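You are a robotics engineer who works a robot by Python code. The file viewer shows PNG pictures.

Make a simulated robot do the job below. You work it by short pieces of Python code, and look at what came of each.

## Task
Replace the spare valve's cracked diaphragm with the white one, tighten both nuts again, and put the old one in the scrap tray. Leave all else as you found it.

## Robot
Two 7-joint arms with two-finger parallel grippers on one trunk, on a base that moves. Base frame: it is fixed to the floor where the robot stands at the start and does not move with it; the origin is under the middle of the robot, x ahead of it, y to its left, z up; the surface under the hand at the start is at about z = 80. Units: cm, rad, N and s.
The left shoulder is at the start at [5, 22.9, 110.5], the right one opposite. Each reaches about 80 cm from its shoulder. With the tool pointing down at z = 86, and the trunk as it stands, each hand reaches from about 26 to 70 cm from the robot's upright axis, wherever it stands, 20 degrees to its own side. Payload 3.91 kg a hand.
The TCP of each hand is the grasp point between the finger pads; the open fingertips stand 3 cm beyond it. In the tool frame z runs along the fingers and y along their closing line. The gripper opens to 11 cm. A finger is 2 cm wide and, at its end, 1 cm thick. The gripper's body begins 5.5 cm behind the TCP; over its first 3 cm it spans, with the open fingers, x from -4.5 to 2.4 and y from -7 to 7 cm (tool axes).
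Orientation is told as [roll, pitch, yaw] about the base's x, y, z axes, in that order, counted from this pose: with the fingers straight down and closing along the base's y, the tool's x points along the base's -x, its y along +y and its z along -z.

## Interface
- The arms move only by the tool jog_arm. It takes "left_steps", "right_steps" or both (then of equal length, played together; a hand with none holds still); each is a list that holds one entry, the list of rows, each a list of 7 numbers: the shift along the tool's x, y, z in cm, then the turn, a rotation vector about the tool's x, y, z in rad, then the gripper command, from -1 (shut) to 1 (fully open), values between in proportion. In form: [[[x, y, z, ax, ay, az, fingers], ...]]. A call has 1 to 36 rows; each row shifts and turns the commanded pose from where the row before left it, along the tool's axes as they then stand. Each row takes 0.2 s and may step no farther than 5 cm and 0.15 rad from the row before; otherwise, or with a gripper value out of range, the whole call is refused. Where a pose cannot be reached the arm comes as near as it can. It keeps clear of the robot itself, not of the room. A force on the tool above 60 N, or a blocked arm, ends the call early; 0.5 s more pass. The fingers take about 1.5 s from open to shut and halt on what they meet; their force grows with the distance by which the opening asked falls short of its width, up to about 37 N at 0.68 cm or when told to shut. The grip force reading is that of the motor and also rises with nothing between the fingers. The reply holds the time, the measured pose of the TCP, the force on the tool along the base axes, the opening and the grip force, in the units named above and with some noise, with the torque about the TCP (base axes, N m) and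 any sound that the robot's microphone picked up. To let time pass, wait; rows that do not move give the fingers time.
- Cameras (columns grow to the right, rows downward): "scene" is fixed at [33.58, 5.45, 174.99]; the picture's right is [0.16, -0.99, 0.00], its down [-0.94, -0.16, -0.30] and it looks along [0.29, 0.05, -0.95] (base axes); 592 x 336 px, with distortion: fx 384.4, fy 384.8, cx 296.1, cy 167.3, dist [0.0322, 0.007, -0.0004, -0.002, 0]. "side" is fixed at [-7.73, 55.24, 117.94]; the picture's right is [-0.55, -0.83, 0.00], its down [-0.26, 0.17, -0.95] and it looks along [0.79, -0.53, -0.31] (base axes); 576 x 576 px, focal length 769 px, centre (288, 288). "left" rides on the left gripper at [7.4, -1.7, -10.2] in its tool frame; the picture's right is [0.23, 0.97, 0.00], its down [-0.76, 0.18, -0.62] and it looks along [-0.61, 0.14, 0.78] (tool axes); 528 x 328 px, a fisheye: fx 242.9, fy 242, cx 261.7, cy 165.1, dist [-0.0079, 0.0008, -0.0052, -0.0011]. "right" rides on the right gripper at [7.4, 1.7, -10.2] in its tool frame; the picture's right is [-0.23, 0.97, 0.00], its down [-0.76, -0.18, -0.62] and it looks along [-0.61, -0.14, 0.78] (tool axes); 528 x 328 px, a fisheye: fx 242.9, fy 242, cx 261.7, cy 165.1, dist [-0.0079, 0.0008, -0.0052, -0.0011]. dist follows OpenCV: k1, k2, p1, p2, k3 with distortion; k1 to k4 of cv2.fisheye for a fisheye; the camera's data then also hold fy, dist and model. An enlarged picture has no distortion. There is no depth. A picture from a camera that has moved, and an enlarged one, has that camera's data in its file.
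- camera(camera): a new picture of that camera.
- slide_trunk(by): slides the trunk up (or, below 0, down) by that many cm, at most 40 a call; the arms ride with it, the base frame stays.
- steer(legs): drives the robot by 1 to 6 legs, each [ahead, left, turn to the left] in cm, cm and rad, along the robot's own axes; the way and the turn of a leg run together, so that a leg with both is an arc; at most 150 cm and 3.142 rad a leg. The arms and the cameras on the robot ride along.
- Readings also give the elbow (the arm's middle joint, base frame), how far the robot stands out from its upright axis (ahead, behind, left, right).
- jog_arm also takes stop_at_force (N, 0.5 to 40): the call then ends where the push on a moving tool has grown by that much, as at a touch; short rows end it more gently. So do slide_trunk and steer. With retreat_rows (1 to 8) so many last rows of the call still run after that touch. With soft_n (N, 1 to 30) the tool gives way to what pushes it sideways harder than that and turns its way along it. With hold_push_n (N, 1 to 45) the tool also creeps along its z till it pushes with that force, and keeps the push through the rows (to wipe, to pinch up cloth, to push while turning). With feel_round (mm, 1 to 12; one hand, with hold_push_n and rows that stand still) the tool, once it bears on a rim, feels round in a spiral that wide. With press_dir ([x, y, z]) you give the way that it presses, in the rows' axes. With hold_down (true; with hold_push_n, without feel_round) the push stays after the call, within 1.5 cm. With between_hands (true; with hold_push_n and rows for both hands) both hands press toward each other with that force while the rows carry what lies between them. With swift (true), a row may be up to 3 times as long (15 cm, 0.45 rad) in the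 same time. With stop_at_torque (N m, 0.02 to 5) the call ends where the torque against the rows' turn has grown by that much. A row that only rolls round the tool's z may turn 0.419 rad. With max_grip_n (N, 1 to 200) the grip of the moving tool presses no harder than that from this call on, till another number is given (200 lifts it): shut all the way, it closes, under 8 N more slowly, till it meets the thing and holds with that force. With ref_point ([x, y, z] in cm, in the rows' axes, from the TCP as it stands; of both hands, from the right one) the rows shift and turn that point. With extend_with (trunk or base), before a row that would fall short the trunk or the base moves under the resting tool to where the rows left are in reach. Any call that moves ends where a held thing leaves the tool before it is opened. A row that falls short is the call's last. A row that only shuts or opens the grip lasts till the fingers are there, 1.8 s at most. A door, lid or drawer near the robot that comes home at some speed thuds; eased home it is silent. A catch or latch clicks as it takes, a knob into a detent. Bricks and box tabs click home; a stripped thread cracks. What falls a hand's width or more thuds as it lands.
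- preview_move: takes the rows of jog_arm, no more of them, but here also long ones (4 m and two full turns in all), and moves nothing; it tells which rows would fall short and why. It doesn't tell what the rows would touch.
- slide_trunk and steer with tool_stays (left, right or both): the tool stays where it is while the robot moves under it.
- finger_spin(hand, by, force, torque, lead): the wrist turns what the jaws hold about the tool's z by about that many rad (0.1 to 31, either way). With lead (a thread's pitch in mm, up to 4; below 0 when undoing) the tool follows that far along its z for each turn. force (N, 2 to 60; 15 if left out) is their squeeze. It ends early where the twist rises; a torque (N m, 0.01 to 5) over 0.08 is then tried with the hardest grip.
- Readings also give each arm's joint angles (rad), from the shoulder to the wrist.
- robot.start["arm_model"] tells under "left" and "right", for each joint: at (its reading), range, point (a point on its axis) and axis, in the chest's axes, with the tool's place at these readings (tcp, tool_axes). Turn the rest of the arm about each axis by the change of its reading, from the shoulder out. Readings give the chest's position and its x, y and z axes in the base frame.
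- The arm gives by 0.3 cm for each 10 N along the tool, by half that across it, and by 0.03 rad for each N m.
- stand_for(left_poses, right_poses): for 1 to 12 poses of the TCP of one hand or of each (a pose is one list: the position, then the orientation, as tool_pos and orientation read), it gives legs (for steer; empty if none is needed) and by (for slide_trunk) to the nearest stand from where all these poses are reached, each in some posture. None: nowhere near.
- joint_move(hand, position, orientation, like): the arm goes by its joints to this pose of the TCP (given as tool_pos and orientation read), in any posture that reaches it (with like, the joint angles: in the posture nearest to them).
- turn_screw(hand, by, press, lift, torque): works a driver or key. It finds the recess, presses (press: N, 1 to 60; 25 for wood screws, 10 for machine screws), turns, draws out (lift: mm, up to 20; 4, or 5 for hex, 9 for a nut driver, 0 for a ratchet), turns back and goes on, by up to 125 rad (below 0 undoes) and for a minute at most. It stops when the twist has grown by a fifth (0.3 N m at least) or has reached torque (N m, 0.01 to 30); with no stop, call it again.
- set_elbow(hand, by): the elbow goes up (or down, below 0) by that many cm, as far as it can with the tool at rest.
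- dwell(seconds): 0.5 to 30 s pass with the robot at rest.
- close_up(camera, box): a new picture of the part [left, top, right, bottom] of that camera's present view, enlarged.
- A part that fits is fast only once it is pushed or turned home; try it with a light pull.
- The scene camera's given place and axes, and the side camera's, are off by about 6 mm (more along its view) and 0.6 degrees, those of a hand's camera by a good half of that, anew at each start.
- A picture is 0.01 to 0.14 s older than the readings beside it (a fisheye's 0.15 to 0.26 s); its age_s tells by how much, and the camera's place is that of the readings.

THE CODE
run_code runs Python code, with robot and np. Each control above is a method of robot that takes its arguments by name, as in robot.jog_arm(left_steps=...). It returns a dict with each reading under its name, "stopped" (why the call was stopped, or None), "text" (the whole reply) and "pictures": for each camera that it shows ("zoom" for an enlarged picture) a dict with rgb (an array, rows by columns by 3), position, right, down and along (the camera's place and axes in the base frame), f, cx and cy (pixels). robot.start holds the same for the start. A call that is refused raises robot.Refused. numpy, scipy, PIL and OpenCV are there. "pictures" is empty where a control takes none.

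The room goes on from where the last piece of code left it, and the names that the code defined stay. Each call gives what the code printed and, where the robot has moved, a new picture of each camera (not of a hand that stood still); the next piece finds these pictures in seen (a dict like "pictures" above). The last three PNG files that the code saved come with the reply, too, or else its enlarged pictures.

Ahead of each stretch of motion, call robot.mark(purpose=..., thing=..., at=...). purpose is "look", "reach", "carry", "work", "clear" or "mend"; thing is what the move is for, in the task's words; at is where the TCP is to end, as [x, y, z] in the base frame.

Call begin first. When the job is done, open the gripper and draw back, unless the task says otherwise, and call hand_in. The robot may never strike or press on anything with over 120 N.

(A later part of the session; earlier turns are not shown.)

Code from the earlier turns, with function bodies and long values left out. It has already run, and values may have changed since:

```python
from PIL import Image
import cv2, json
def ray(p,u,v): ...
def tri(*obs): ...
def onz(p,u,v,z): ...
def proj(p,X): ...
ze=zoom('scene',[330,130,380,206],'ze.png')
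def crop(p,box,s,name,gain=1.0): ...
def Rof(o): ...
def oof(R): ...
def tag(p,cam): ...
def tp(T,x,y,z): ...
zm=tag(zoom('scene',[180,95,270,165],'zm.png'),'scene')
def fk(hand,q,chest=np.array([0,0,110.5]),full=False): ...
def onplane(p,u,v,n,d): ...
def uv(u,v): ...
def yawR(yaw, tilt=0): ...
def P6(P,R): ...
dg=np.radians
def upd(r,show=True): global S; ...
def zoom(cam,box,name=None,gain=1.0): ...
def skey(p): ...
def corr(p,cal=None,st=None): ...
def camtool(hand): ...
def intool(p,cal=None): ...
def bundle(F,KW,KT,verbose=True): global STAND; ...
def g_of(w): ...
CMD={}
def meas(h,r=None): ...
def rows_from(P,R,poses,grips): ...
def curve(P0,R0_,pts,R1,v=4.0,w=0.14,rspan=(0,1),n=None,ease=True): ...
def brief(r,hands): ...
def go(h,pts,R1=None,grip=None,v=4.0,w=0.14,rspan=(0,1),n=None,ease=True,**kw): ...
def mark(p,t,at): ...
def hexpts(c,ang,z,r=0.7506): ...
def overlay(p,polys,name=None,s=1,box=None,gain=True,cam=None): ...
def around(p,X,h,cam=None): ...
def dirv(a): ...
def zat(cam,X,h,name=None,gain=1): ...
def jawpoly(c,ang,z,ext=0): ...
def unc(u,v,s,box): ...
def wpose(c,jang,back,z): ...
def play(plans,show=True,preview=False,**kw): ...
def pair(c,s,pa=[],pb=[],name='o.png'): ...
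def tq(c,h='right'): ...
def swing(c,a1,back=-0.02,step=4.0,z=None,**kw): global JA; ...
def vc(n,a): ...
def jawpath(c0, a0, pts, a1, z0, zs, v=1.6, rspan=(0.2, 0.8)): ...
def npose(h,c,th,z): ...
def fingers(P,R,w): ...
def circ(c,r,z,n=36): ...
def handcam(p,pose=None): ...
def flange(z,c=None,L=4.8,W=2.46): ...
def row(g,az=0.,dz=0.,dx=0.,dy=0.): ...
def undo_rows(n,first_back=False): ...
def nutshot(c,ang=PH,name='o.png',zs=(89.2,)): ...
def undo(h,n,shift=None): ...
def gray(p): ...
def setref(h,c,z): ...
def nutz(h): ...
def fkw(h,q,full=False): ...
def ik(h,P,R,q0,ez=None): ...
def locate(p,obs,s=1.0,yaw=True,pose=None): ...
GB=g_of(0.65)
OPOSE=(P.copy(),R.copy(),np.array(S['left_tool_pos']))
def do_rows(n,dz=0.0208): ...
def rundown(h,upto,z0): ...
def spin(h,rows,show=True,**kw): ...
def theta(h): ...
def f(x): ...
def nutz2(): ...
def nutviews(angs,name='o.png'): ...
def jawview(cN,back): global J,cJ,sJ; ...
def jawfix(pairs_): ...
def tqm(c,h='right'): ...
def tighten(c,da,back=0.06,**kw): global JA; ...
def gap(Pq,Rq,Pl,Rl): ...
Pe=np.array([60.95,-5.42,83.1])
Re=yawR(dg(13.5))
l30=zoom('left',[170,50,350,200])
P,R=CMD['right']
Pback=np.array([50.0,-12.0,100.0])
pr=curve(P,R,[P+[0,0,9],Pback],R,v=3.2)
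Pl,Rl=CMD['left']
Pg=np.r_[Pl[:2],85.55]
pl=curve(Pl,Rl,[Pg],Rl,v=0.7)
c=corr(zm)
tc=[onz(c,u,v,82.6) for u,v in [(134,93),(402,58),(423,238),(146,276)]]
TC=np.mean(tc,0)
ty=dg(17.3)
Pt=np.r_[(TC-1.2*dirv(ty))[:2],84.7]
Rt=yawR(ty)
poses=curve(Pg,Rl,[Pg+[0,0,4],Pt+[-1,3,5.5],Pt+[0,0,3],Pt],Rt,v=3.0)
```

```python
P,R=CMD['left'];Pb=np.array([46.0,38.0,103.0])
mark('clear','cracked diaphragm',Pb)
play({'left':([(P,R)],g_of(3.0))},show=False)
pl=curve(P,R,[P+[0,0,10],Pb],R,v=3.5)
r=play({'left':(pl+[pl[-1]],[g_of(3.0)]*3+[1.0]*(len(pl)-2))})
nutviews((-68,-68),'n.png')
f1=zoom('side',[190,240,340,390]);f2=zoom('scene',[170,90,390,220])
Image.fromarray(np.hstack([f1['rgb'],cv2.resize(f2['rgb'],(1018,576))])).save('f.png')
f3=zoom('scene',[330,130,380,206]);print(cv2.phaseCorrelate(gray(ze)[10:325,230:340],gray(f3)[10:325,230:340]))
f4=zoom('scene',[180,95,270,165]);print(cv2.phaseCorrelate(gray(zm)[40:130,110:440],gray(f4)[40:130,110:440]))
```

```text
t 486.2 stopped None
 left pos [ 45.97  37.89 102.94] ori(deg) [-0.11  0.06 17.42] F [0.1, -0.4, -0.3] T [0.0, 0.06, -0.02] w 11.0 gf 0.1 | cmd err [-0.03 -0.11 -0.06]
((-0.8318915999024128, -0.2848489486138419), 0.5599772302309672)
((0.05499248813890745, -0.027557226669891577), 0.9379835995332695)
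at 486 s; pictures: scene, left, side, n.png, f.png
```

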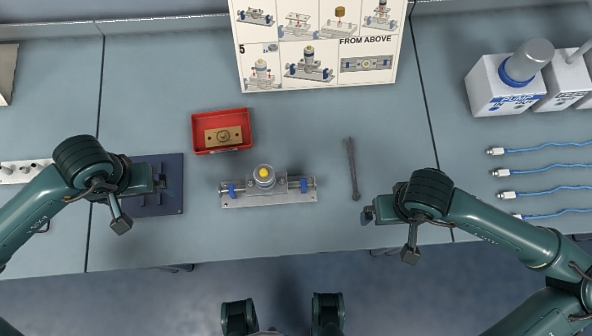

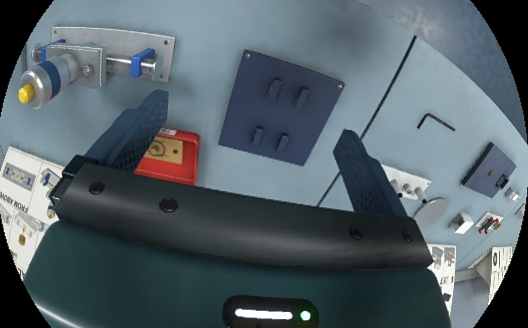

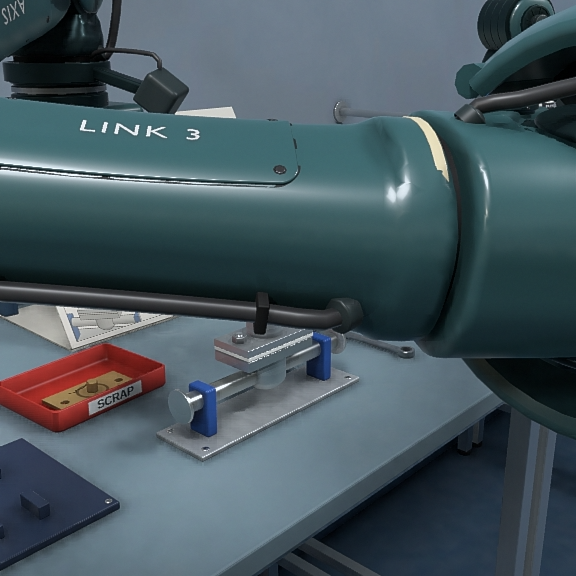

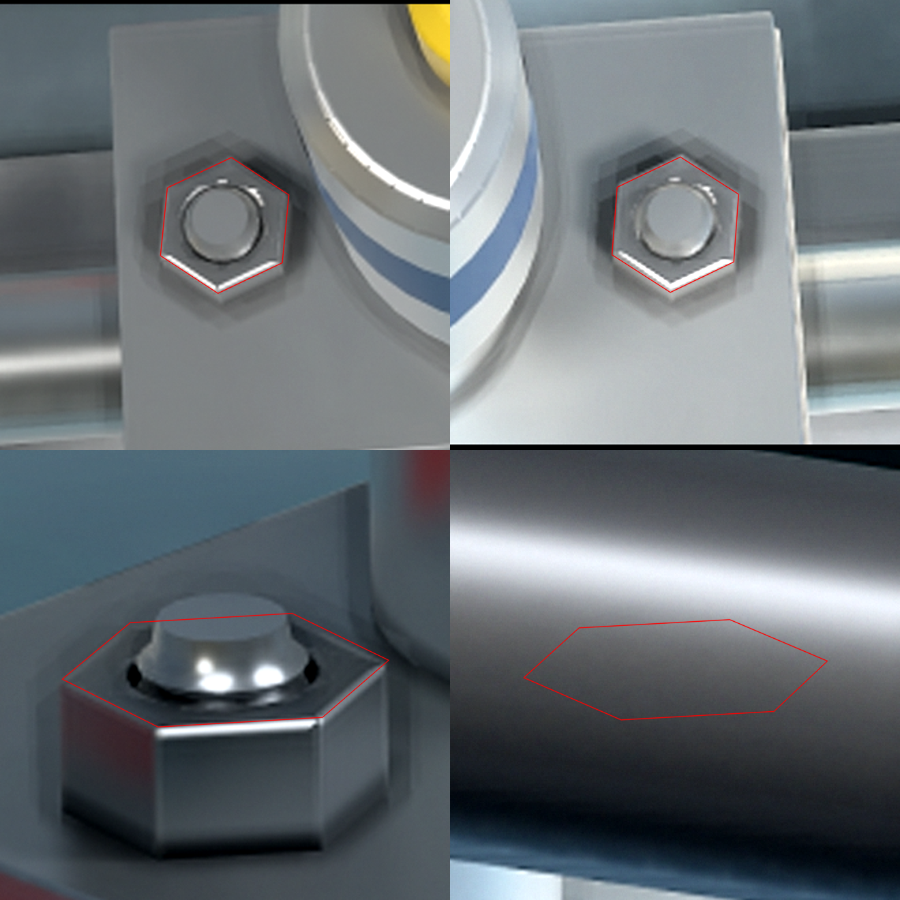

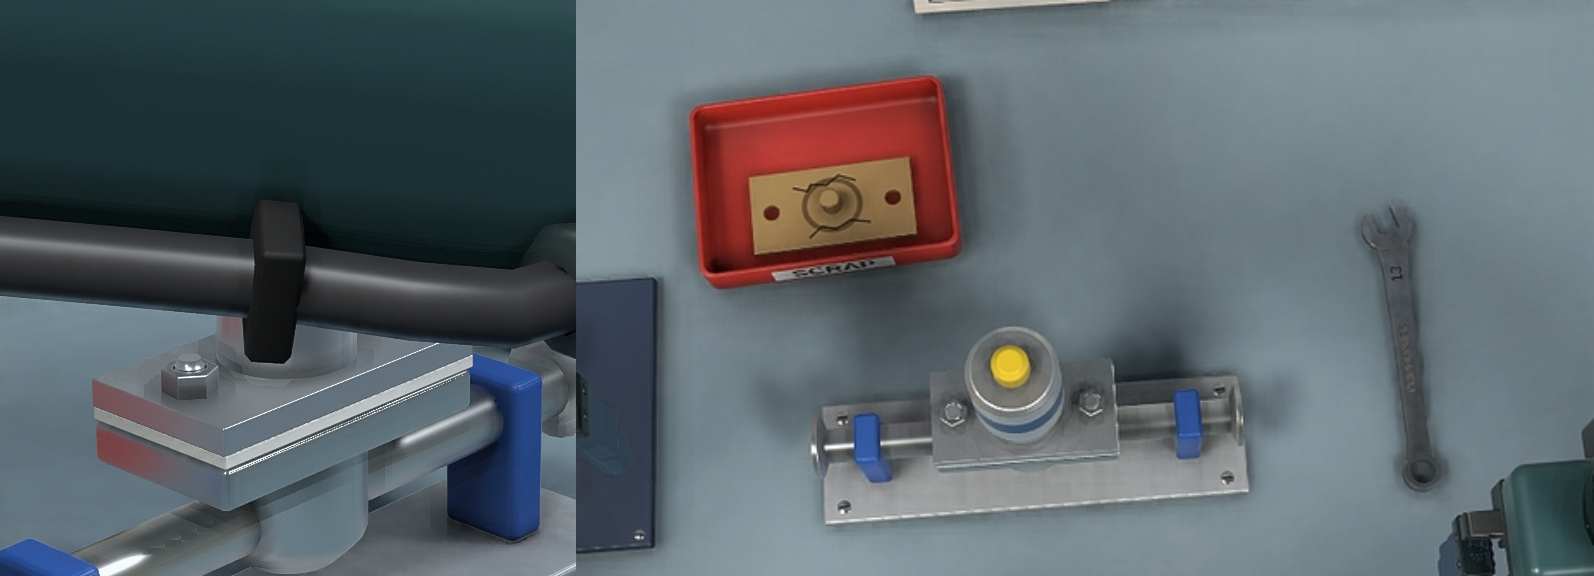

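Request:
hand_in()

```text
Handed in.
```

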